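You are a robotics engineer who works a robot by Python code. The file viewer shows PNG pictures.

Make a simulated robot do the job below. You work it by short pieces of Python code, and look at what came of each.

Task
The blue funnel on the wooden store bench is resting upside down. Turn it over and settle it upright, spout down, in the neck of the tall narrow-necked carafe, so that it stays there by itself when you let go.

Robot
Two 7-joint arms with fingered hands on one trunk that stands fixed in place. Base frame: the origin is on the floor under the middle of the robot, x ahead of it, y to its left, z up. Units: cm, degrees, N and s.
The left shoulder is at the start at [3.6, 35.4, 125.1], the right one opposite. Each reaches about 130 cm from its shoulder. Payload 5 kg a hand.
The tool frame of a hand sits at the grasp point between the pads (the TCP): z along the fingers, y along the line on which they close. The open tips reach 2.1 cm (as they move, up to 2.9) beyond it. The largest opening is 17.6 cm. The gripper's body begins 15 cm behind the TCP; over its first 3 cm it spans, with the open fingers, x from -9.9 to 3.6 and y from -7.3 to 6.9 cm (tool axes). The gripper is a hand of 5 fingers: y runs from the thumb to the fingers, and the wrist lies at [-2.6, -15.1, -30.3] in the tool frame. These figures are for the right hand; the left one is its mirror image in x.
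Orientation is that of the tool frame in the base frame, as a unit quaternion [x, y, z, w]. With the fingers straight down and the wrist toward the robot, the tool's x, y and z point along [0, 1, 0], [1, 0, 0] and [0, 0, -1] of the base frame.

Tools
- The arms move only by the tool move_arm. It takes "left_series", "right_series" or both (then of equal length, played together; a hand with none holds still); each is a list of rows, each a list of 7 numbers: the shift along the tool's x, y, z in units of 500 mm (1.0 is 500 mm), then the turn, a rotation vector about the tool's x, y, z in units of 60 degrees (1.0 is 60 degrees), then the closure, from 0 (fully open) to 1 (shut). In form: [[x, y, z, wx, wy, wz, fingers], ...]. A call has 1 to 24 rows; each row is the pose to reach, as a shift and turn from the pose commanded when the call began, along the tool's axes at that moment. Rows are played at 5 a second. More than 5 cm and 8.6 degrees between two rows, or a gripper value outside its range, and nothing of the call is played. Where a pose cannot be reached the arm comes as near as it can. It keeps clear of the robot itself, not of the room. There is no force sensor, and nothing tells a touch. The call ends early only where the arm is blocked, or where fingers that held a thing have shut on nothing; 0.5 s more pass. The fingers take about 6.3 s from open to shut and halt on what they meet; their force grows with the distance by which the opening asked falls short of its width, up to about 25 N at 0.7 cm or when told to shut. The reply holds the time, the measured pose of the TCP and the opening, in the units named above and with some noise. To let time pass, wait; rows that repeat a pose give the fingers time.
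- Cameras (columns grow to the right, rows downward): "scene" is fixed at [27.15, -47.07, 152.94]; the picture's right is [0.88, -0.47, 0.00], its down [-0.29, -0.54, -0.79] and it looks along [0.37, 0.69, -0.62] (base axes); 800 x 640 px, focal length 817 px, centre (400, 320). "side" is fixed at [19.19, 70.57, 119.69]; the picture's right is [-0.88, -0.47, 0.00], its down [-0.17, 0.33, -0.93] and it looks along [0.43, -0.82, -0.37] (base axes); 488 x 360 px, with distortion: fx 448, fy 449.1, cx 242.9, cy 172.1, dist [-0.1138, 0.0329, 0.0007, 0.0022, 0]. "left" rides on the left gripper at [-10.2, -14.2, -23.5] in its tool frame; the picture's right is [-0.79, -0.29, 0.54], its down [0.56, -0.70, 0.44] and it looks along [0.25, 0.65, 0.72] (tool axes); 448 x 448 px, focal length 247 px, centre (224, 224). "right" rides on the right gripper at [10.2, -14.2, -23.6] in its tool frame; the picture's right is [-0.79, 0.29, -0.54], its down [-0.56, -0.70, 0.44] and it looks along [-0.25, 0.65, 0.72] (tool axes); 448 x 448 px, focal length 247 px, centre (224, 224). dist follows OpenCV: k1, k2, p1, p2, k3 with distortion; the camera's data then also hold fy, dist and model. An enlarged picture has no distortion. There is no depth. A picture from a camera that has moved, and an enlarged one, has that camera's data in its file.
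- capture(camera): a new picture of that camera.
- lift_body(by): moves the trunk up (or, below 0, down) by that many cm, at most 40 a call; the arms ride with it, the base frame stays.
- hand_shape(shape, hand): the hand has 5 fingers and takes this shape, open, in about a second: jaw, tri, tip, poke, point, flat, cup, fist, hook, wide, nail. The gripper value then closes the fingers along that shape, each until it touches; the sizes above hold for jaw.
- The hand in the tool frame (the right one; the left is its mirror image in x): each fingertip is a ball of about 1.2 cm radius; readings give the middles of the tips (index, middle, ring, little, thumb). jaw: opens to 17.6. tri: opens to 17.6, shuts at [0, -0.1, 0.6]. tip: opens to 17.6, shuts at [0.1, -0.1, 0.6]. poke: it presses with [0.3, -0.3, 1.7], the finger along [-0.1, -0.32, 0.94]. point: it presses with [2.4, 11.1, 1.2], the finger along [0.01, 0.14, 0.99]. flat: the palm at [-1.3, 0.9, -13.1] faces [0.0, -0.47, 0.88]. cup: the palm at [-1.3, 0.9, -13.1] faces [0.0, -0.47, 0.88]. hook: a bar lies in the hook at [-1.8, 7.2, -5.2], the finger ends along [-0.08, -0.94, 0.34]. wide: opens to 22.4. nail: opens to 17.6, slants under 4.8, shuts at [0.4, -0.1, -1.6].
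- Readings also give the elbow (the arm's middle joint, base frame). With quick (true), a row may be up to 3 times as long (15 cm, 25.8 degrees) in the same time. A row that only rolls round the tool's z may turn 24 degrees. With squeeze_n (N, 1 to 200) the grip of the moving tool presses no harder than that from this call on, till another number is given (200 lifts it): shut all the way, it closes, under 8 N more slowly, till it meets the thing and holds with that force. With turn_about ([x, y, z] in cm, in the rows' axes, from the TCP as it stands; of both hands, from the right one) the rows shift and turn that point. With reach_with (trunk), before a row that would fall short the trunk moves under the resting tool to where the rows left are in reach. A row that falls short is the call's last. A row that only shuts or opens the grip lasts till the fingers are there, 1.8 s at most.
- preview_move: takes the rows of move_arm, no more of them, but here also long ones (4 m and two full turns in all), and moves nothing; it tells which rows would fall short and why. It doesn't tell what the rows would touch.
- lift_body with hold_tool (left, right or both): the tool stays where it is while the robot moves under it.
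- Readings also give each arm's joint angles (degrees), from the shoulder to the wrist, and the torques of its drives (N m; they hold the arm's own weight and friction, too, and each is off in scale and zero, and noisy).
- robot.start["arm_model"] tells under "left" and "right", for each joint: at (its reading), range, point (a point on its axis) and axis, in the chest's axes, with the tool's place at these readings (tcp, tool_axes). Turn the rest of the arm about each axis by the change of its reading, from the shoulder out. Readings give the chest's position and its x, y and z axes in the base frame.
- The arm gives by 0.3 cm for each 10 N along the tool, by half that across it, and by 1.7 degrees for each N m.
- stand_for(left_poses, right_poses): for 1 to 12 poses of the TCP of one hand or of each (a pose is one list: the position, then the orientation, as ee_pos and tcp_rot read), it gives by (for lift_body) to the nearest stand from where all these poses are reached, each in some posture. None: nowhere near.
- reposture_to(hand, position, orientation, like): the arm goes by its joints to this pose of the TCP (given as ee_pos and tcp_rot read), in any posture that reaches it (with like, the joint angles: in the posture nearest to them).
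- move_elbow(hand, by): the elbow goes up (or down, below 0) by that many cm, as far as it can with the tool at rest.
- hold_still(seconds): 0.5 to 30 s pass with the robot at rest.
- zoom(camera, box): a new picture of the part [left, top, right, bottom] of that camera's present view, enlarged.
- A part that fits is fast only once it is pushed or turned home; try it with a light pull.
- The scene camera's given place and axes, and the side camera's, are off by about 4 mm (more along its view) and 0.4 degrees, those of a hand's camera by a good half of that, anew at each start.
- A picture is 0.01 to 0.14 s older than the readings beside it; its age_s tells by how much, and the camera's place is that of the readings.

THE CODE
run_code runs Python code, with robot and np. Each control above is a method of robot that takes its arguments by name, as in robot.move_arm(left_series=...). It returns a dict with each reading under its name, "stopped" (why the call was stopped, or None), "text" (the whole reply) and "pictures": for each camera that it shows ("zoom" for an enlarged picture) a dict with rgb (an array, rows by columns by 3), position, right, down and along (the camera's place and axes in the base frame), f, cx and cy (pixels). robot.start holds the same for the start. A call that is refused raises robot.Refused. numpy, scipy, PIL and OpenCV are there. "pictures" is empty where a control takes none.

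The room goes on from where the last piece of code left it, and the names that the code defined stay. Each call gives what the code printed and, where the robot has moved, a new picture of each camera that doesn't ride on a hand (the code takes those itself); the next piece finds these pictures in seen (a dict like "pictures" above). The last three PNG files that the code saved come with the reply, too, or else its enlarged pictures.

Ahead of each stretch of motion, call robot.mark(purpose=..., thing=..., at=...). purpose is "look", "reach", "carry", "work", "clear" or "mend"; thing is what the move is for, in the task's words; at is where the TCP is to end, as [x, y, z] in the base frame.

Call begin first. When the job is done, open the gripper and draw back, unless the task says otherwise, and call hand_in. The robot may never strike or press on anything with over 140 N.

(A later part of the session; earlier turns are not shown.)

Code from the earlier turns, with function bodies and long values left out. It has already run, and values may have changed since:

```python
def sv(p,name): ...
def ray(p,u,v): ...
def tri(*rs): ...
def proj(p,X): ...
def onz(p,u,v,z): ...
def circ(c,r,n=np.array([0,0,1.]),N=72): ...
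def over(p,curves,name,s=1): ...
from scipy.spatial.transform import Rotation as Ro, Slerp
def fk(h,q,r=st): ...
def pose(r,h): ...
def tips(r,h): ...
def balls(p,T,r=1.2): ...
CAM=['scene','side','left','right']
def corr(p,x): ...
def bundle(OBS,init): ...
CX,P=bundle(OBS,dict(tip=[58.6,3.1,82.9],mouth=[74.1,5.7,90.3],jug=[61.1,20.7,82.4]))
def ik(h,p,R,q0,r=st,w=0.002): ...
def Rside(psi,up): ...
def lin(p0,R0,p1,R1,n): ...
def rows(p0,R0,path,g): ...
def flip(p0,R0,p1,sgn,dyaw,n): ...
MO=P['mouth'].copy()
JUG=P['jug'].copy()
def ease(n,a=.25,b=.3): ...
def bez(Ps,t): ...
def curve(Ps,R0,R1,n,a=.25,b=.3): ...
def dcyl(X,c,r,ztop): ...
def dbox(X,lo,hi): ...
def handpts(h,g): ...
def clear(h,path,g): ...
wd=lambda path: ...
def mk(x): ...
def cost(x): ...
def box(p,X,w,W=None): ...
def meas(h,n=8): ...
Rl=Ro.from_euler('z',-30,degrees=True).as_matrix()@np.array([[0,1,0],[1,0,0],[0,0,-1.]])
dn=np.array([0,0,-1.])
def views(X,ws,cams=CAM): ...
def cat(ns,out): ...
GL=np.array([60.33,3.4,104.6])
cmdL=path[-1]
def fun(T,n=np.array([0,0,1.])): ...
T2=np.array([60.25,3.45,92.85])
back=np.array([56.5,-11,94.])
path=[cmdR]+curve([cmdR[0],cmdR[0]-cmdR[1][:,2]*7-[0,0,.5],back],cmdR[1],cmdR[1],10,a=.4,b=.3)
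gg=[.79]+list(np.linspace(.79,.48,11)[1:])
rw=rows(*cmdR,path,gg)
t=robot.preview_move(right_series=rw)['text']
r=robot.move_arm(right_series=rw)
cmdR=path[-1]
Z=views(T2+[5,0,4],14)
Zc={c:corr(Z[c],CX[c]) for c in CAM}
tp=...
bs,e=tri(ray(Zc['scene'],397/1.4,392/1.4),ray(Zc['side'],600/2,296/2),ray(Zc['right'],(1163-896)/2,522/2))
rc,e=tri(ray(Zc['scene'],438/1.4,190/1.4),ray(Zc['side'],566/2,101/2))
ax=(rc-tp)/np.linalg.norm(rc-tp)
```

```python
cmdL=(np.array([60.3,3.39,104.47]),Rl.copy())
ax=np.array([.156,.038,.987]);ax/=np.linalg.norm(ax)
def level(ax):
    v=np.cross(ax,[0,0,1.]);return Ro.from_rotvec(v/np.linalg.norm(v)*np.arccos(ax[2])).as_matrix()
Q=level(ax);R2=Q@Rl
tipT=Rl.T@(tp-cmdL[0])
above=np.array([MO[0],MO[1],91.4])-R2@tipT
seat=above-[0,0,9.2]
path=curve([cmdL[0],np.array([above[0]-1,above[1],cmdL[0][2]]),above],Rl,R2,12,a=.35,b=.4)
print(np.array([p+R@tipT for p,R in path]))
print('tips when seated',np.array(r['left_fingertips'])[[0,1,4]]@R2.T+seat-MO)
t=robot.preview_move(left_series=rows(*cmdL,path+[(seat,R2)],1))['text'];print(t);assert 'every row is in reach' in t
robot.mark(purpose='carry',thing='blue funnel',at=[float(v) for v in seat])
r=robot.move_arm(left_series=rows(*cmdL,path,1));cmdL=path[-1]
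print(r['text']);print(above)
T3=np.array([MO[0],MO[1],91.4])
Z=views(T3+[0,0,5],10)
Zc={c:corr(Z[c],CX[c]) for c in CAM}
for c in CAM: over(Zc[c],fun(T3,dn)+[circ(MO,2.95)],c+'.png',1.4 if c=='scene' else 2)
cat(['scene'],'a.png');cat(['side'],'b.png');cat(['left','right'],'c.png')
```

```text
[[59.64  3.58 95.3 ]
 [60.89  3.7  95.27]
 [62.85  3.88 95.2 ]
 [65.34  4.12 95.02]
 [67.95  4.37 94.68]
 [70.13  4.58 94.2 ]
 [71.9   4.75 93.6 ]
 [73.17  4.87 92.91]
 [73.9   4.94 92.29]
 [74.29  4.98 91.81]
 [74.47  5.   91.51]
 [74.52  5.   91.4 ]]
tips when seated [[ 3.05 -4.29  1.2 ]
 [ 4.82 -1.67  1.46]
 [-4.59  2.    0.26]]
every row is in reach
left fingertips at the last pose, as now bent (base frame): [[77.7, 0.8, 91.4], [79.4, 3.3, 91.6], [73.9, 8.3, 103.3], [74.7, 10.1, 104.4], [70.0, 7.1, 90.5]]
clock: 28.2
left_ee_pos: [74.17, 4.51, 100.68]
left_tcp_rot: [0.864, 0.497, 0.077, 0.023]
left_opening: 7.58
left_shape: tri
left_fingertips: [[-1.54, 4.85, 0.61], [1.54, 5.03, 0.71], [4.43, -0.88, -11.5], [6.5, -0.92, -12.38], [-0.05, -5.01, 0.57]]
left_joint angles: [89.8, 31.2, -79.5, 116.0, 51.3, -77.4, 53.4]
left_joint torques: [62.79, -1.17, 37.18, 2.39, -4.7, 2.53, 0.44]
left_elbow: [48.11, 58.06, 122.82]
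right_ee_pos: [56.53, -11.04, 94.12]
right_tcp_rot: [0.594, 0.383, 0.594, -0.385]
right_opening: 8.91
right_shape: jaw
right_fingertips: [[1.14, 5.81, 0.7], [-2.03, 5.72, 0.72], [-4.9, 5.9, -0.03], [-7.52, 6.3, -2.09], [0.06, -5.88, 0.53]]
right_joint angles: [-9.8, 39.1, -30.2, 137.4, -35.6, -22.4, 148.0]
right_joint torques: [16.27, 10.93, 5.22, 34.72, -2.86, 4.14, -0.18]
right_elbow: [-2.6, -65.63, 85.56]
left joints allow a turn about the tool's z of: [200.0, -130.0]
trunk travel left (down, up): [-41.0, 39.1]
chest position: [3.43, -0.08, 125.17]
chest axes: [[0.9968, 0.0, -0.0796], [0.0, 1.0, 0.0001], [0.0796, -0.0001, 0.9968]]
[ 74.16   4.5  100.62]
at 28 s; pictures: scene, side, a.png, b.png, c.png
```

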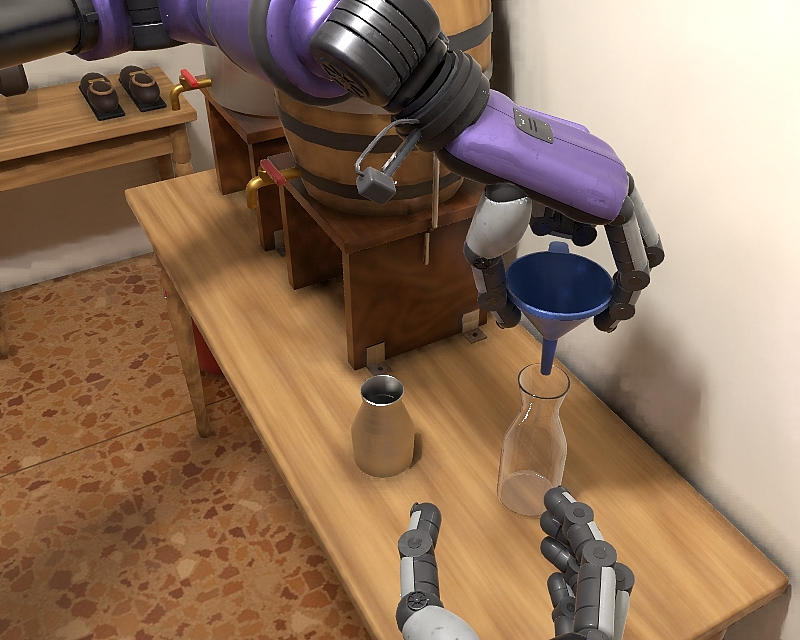

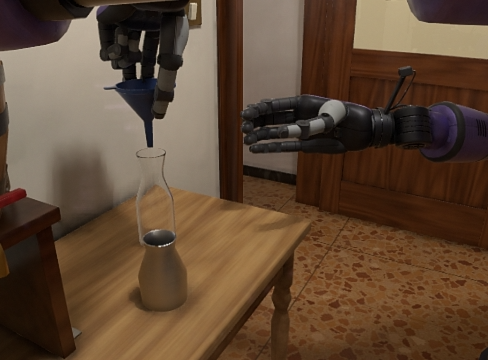

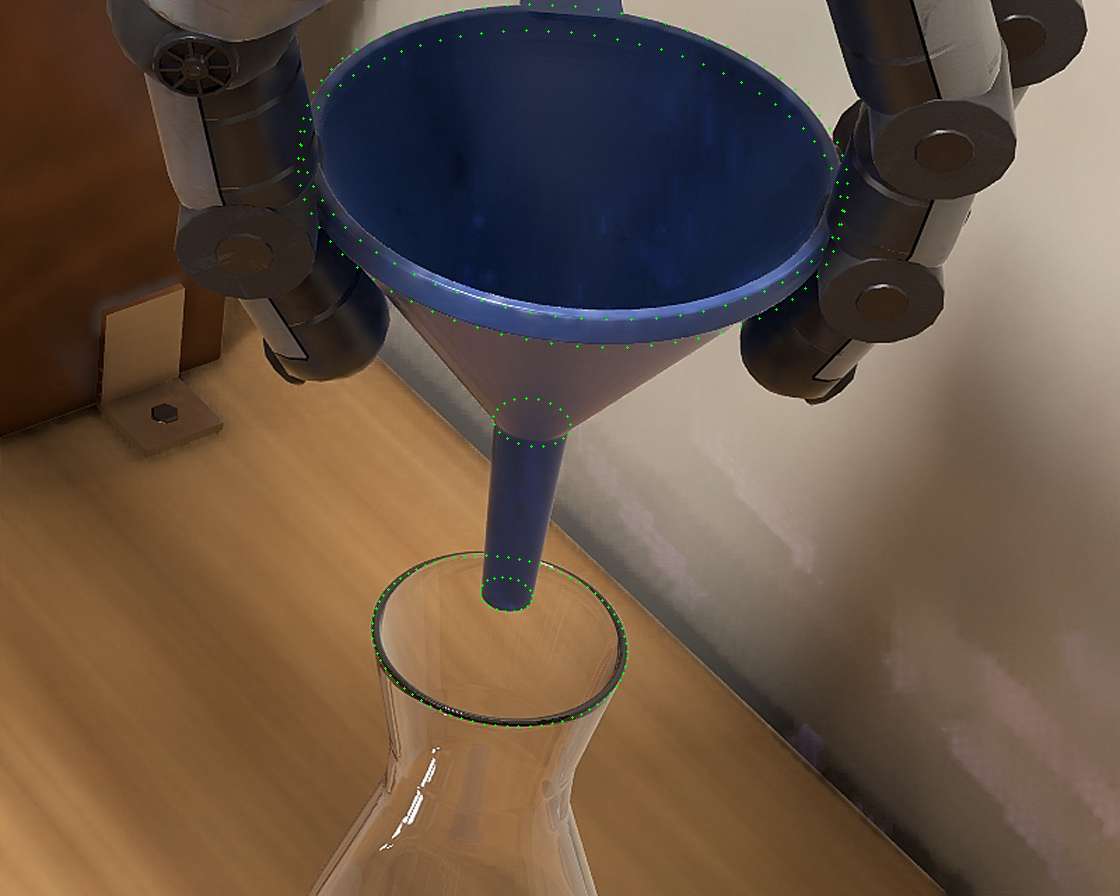

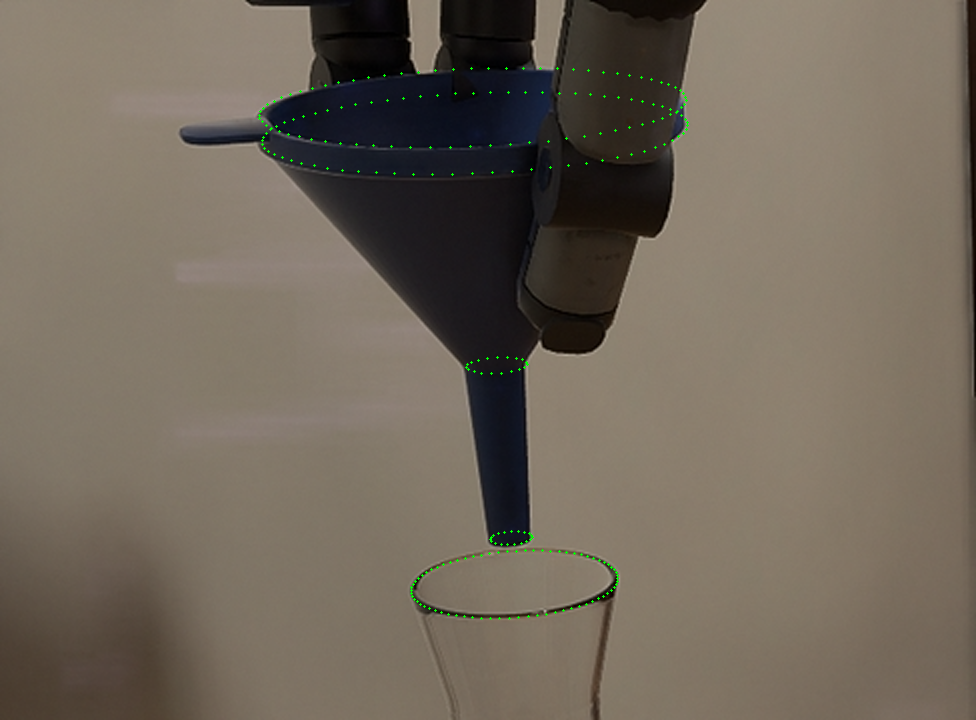

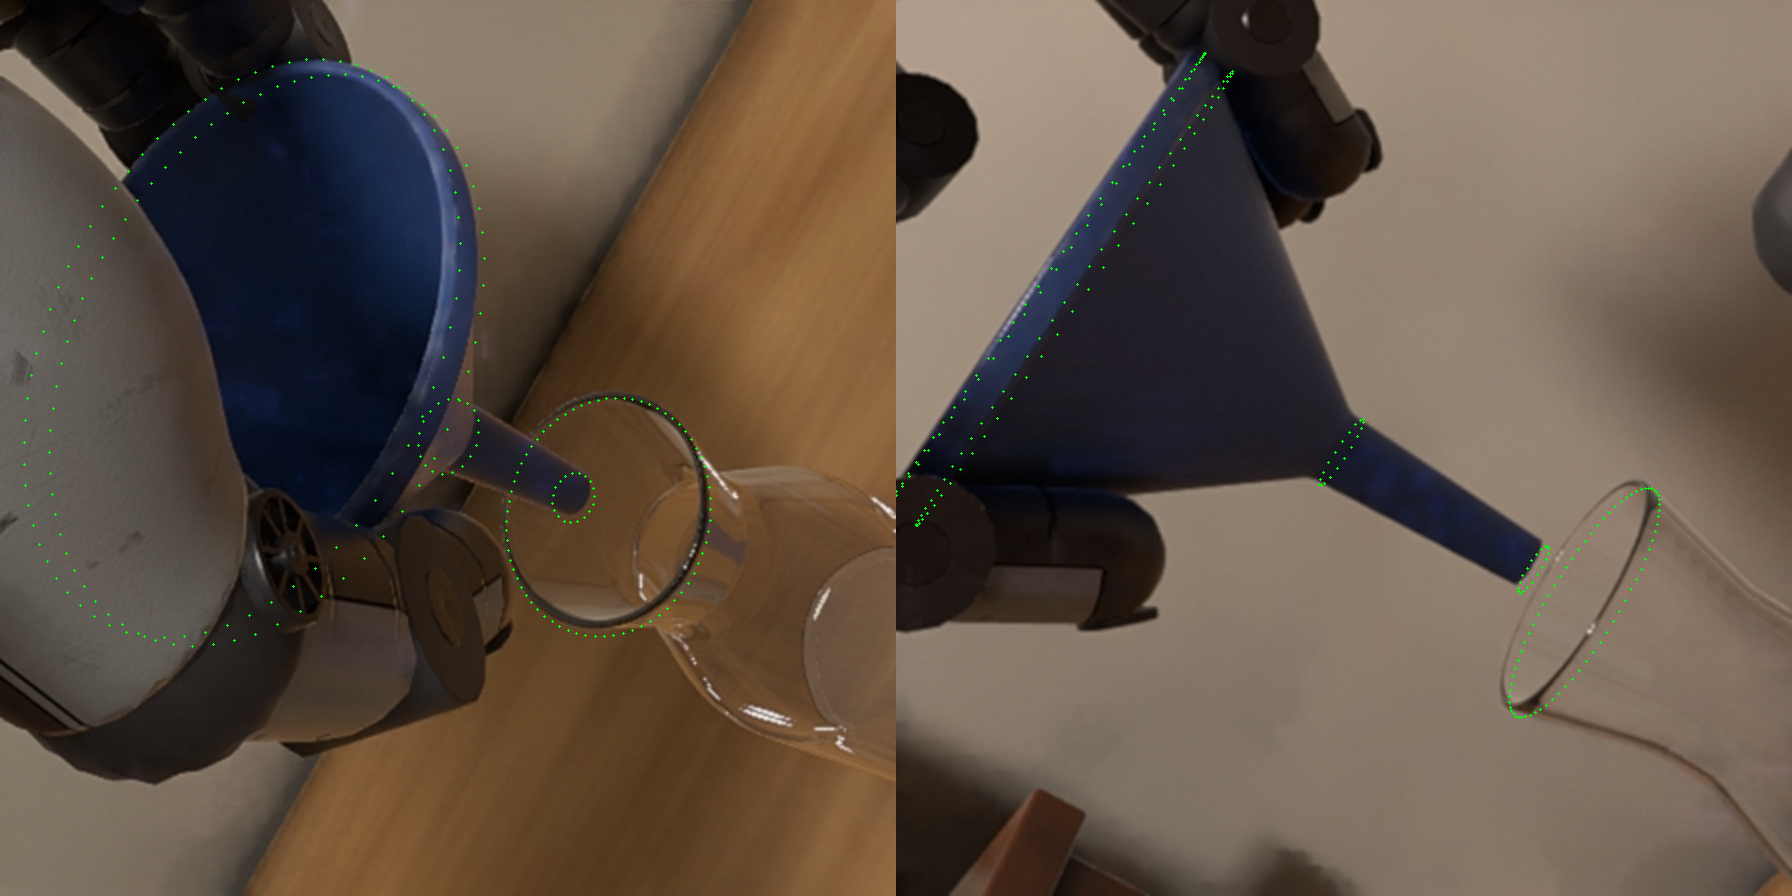

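```python
seat=above-[0,0,9.1]
path=curve([above,seat],R2,R2,11,a=.25,b=.65)
robot.mark(purpose='carry',thing='blue funnel',at=[float(v) for v in seat])
r=robot.move_arm(left_series=rows(*cmdL,path,1));cmdL=path[-1]
print({k:r[k] for k in ('stopped','left_ee_pos','left_opening','left_elbow')},seat)
T4=T3-[0,0,9.1]
Z=views(MO+[0,0,-1],10)
Zc={c:corr(Z[c],CX[c]) for c in CAM}
for c in CAM: over(Zc[c],fun(T4,dn)+[circ(MO,2.95,N=16)],c+'.png',1.4 if c=='scene' else 2)
cat(['scene'],'a.png');cat(['side'],'b.png');cat(['right'],'c.png')
```

```text
{'stopped': None, 'left_ee_pos': [74.18, 4.43, 91.77], 'left_opening': 7.54, 'left_elbow': [47.26, 58.55, 117.46]} [74.16  4.5  91.52]
at 31 s; pictures: scene, side, a.png, b.png, c.png
```

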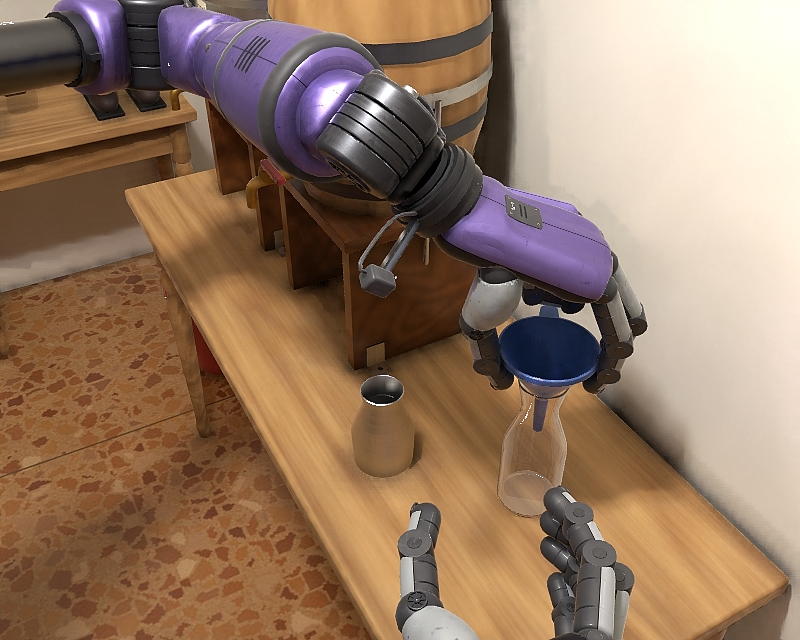

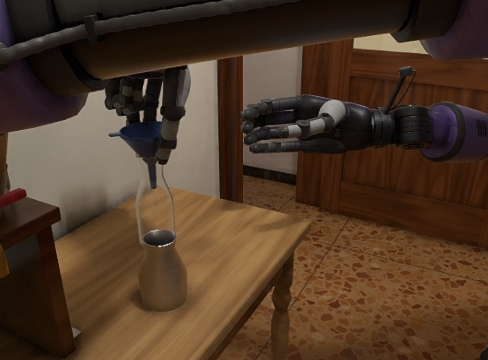

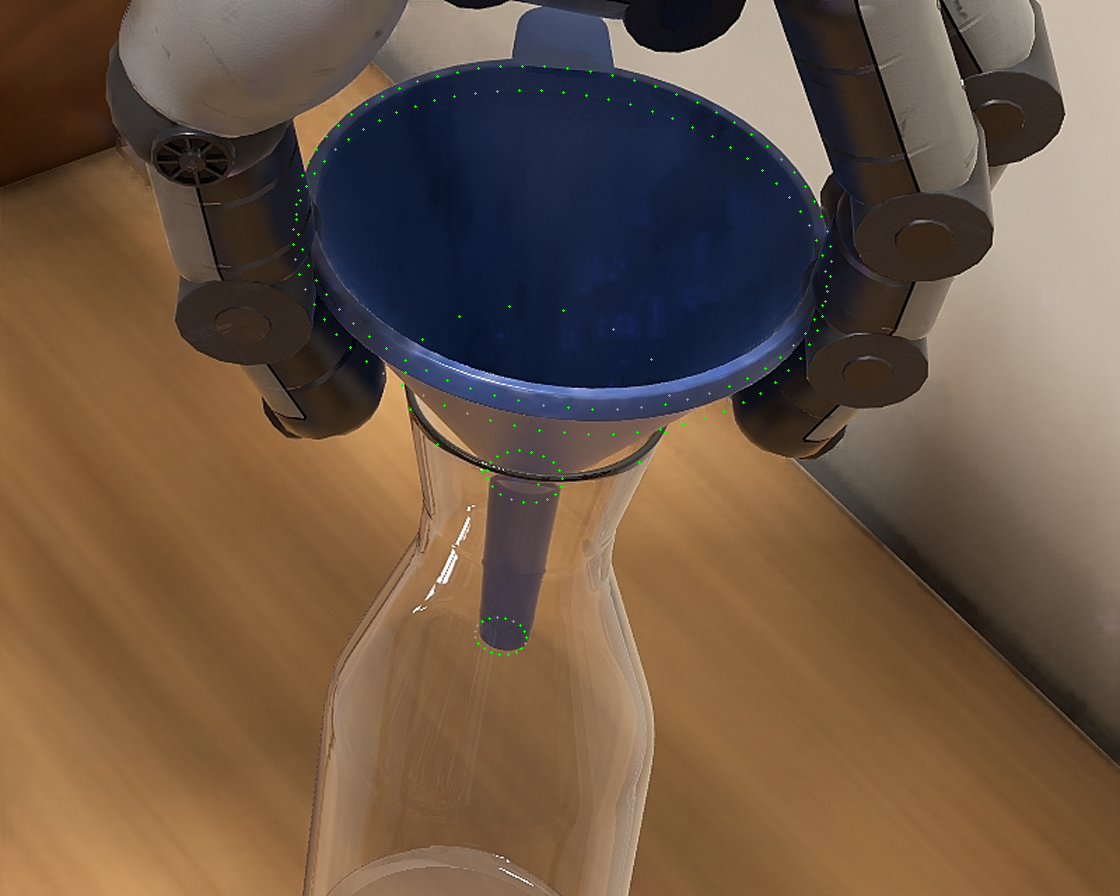

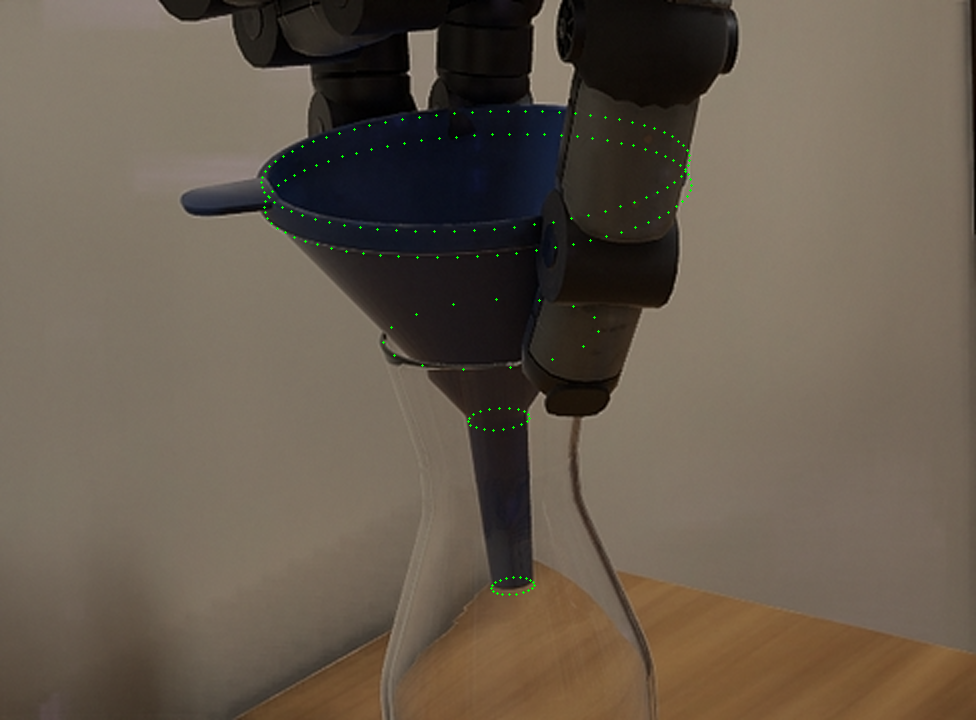

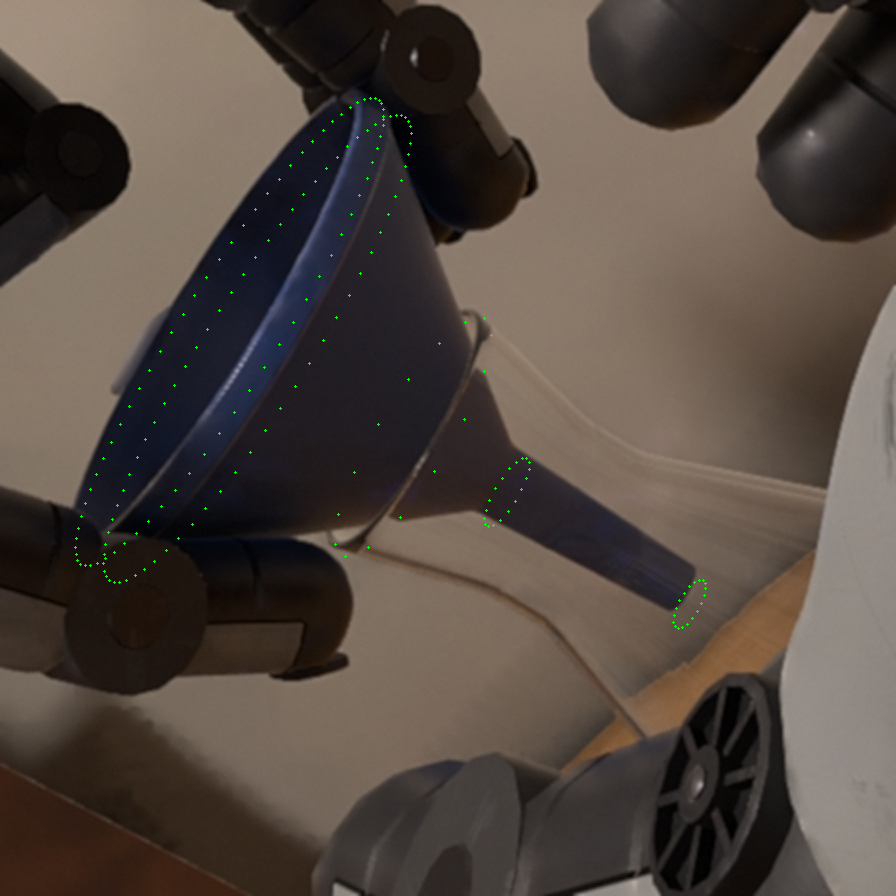

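```python
seat2=seat-[0,0,.3]
robot.mark(purpose='clear',thing='blue funnel',at=[float(v) for v in seat2])
r=robot.move_arm(left_series=rows(*cmdL,[(seat2,R2)]*3,[1,.38,.15]));cmdL=(seat2,R2)
print({k:r[k] for k in ('clock','stopped','left_ee_pos','left_opening','left_fingertips','left_elbow')})
T4=T3-[0,0,9.2]
Z=views(MO+[0,0,1],12)
Zc={c:corr(Z[c],CX[c]) for c in CAM}
for c in CAM: over(Zc[c],fun(T4,dn),c+'.png',1.2 if c=='scene' else 2)
cat(['scene'],'a.png');cat(['side'],'b.png');cat(['right'],'c.png')
```

```text
{'clock': 33.2, 'stopped': None, 'left_ee_pos': [74.25, 4.47, 91.34], 'left_opening': 14.64, 'left_fingertips': [[-1.58, 8.68, 0.7], [1.5, 8.76, 0.76], [4.33, -1.19, -9.65], [6.27, -1.37, -10.82], [0.0, -8.98, 0.46]], 'left_elbow': [47.45, 58.7, 117.42]}
at 33 s; pictures: scene, side, a.png, b.png, c.png
```

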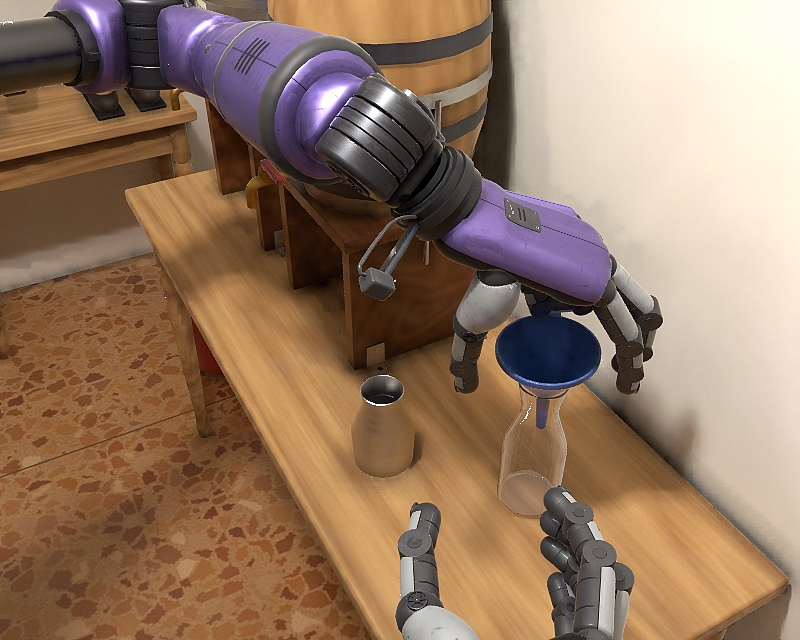

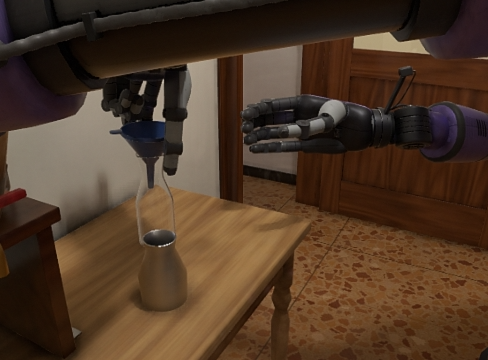

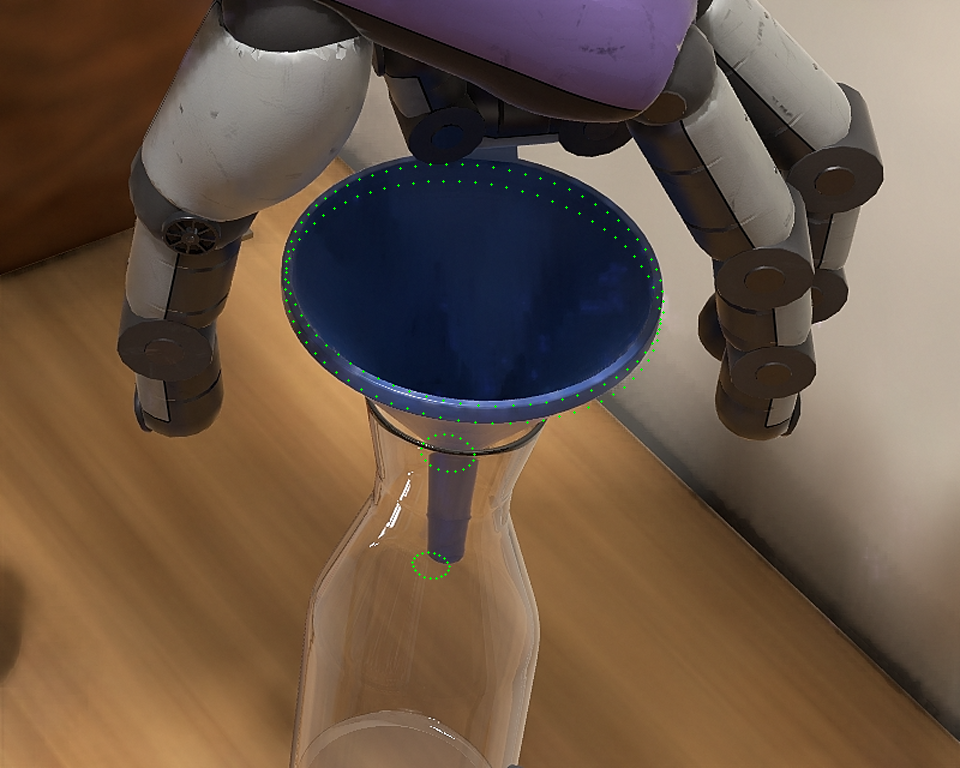

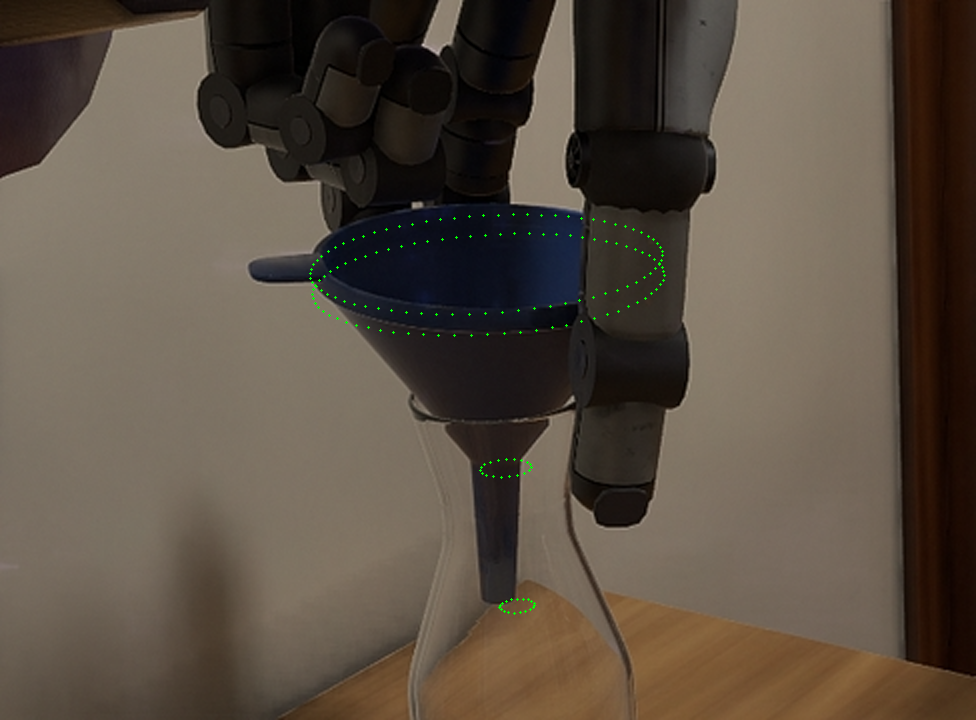

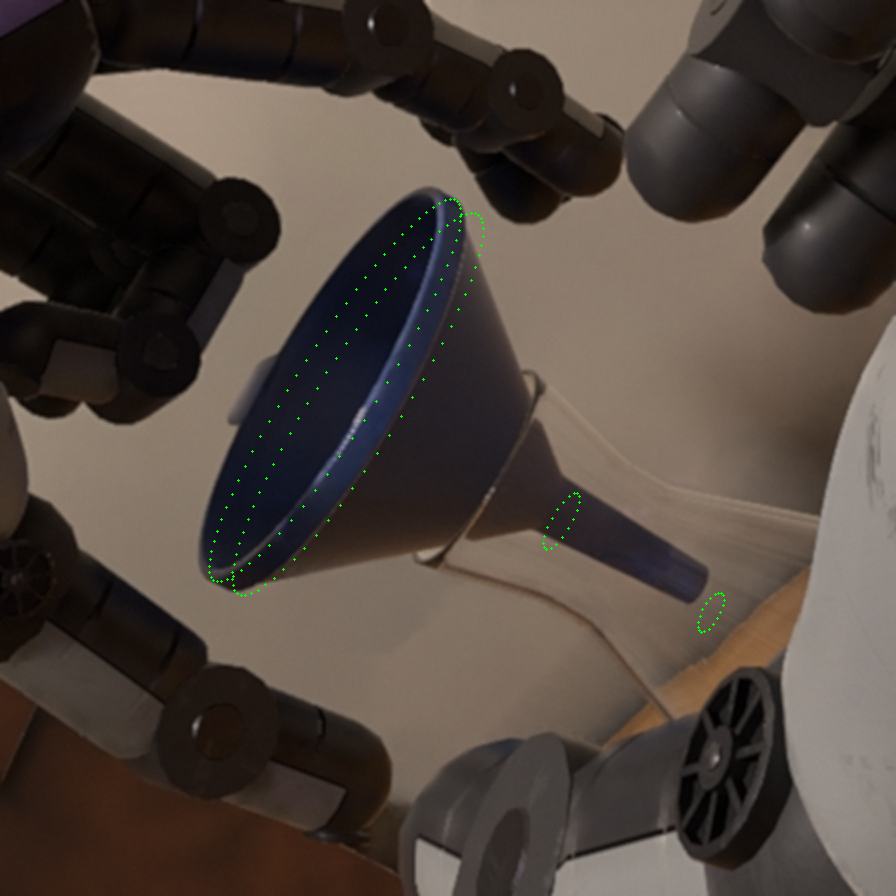

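```python
end=seat2+[-8,2,19]
path=curve([seat2,seat2+[0,0,9],seat2+[0,0,15],end],R2,R2,14,a=.35,b=.35)
gl=np.maximum(0,np.linspace(.15,-.2,15)[1:]);gr=np.linspace(.48,0,15)[1:]
rwl=rows(*cmdL,path,gl);rwr=[[0,0,0,0,0,0,float(x)] for x in gr]
t=robot.preview_move(left_series=rwl,right_series=rwr)['text'];assert 'every row is in reach' in t,t
robot.mark(purpose='clear',thing='blue funnel',at=[float(v) for v in end])
r=robot.move_arm(left_series=rwl,right_series=rwr);cmdL=path[-1]
print({k:r[k] for k in ('clock','stopped','left_ee_pos','left_opening','right_opening','left_elbow')})
y1=robot.zoom(camera='scene',box=[340,290,640,540])['pictures']['zoom']
y2=robot.zoom(camera='side',box=[90,105,215,250])['pictures']['zoom']
ref=[circ(MO,2.95,N=16),circ(JUG,2.75,N=16),circ(T4,.6,N=10)]
over(corr(y1,CX['scene']),ref,'a.png',1.3);over(corr(y2,CX['side']),ref,'b.png',2)
```

```text
{'clock': 36.5, 'stopped': None, 'left_ee_pos': [66.16, 6.49, 110.27], 'left_opening': 17.17, 'right_opening': 17.33, 'left_elbow': [47.03, 60.12, 128.54]}
at 36 s; pictures: scene, side, a.png, b.png
```

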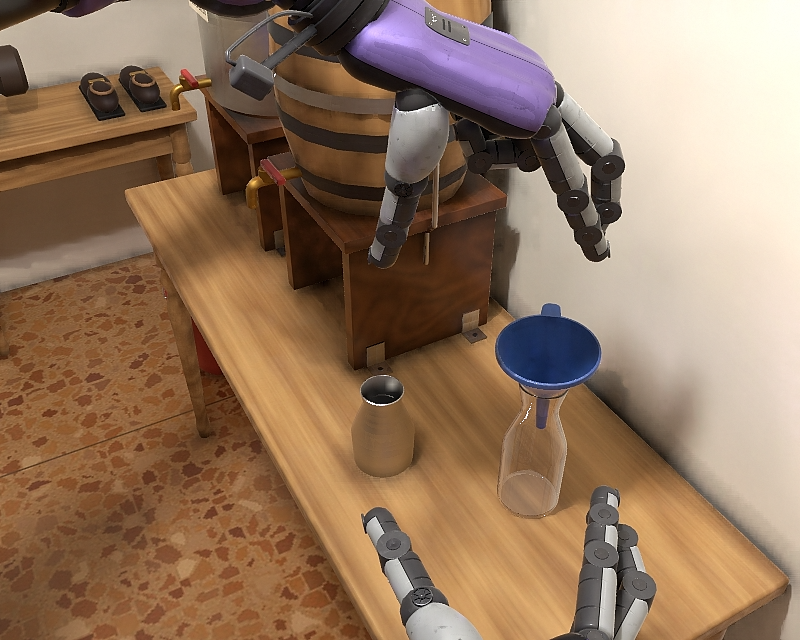

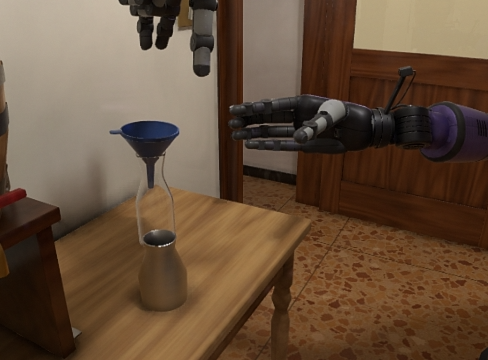

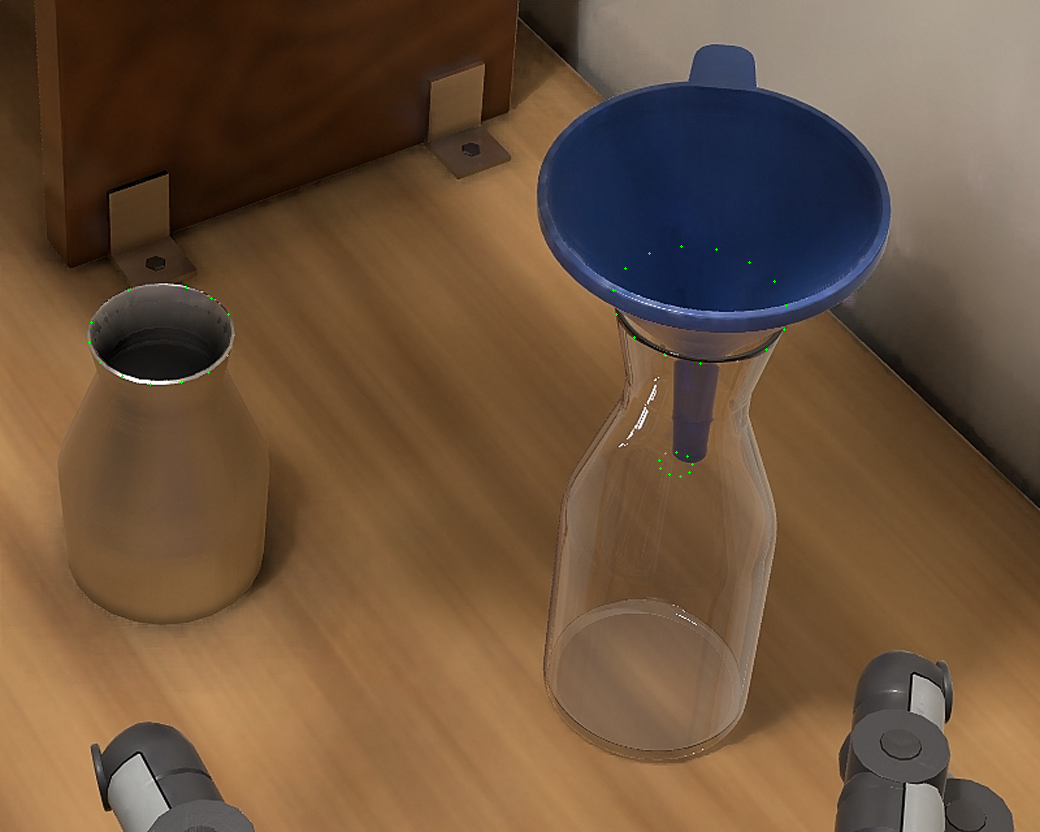

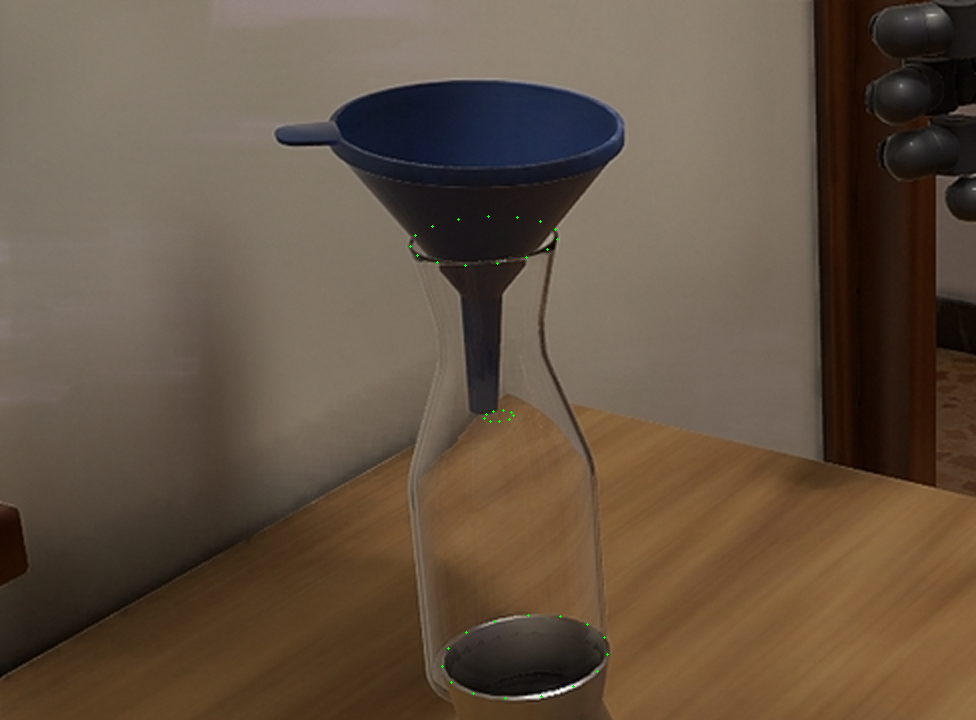

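Request:
hand_in()

```text
Handed in.
```

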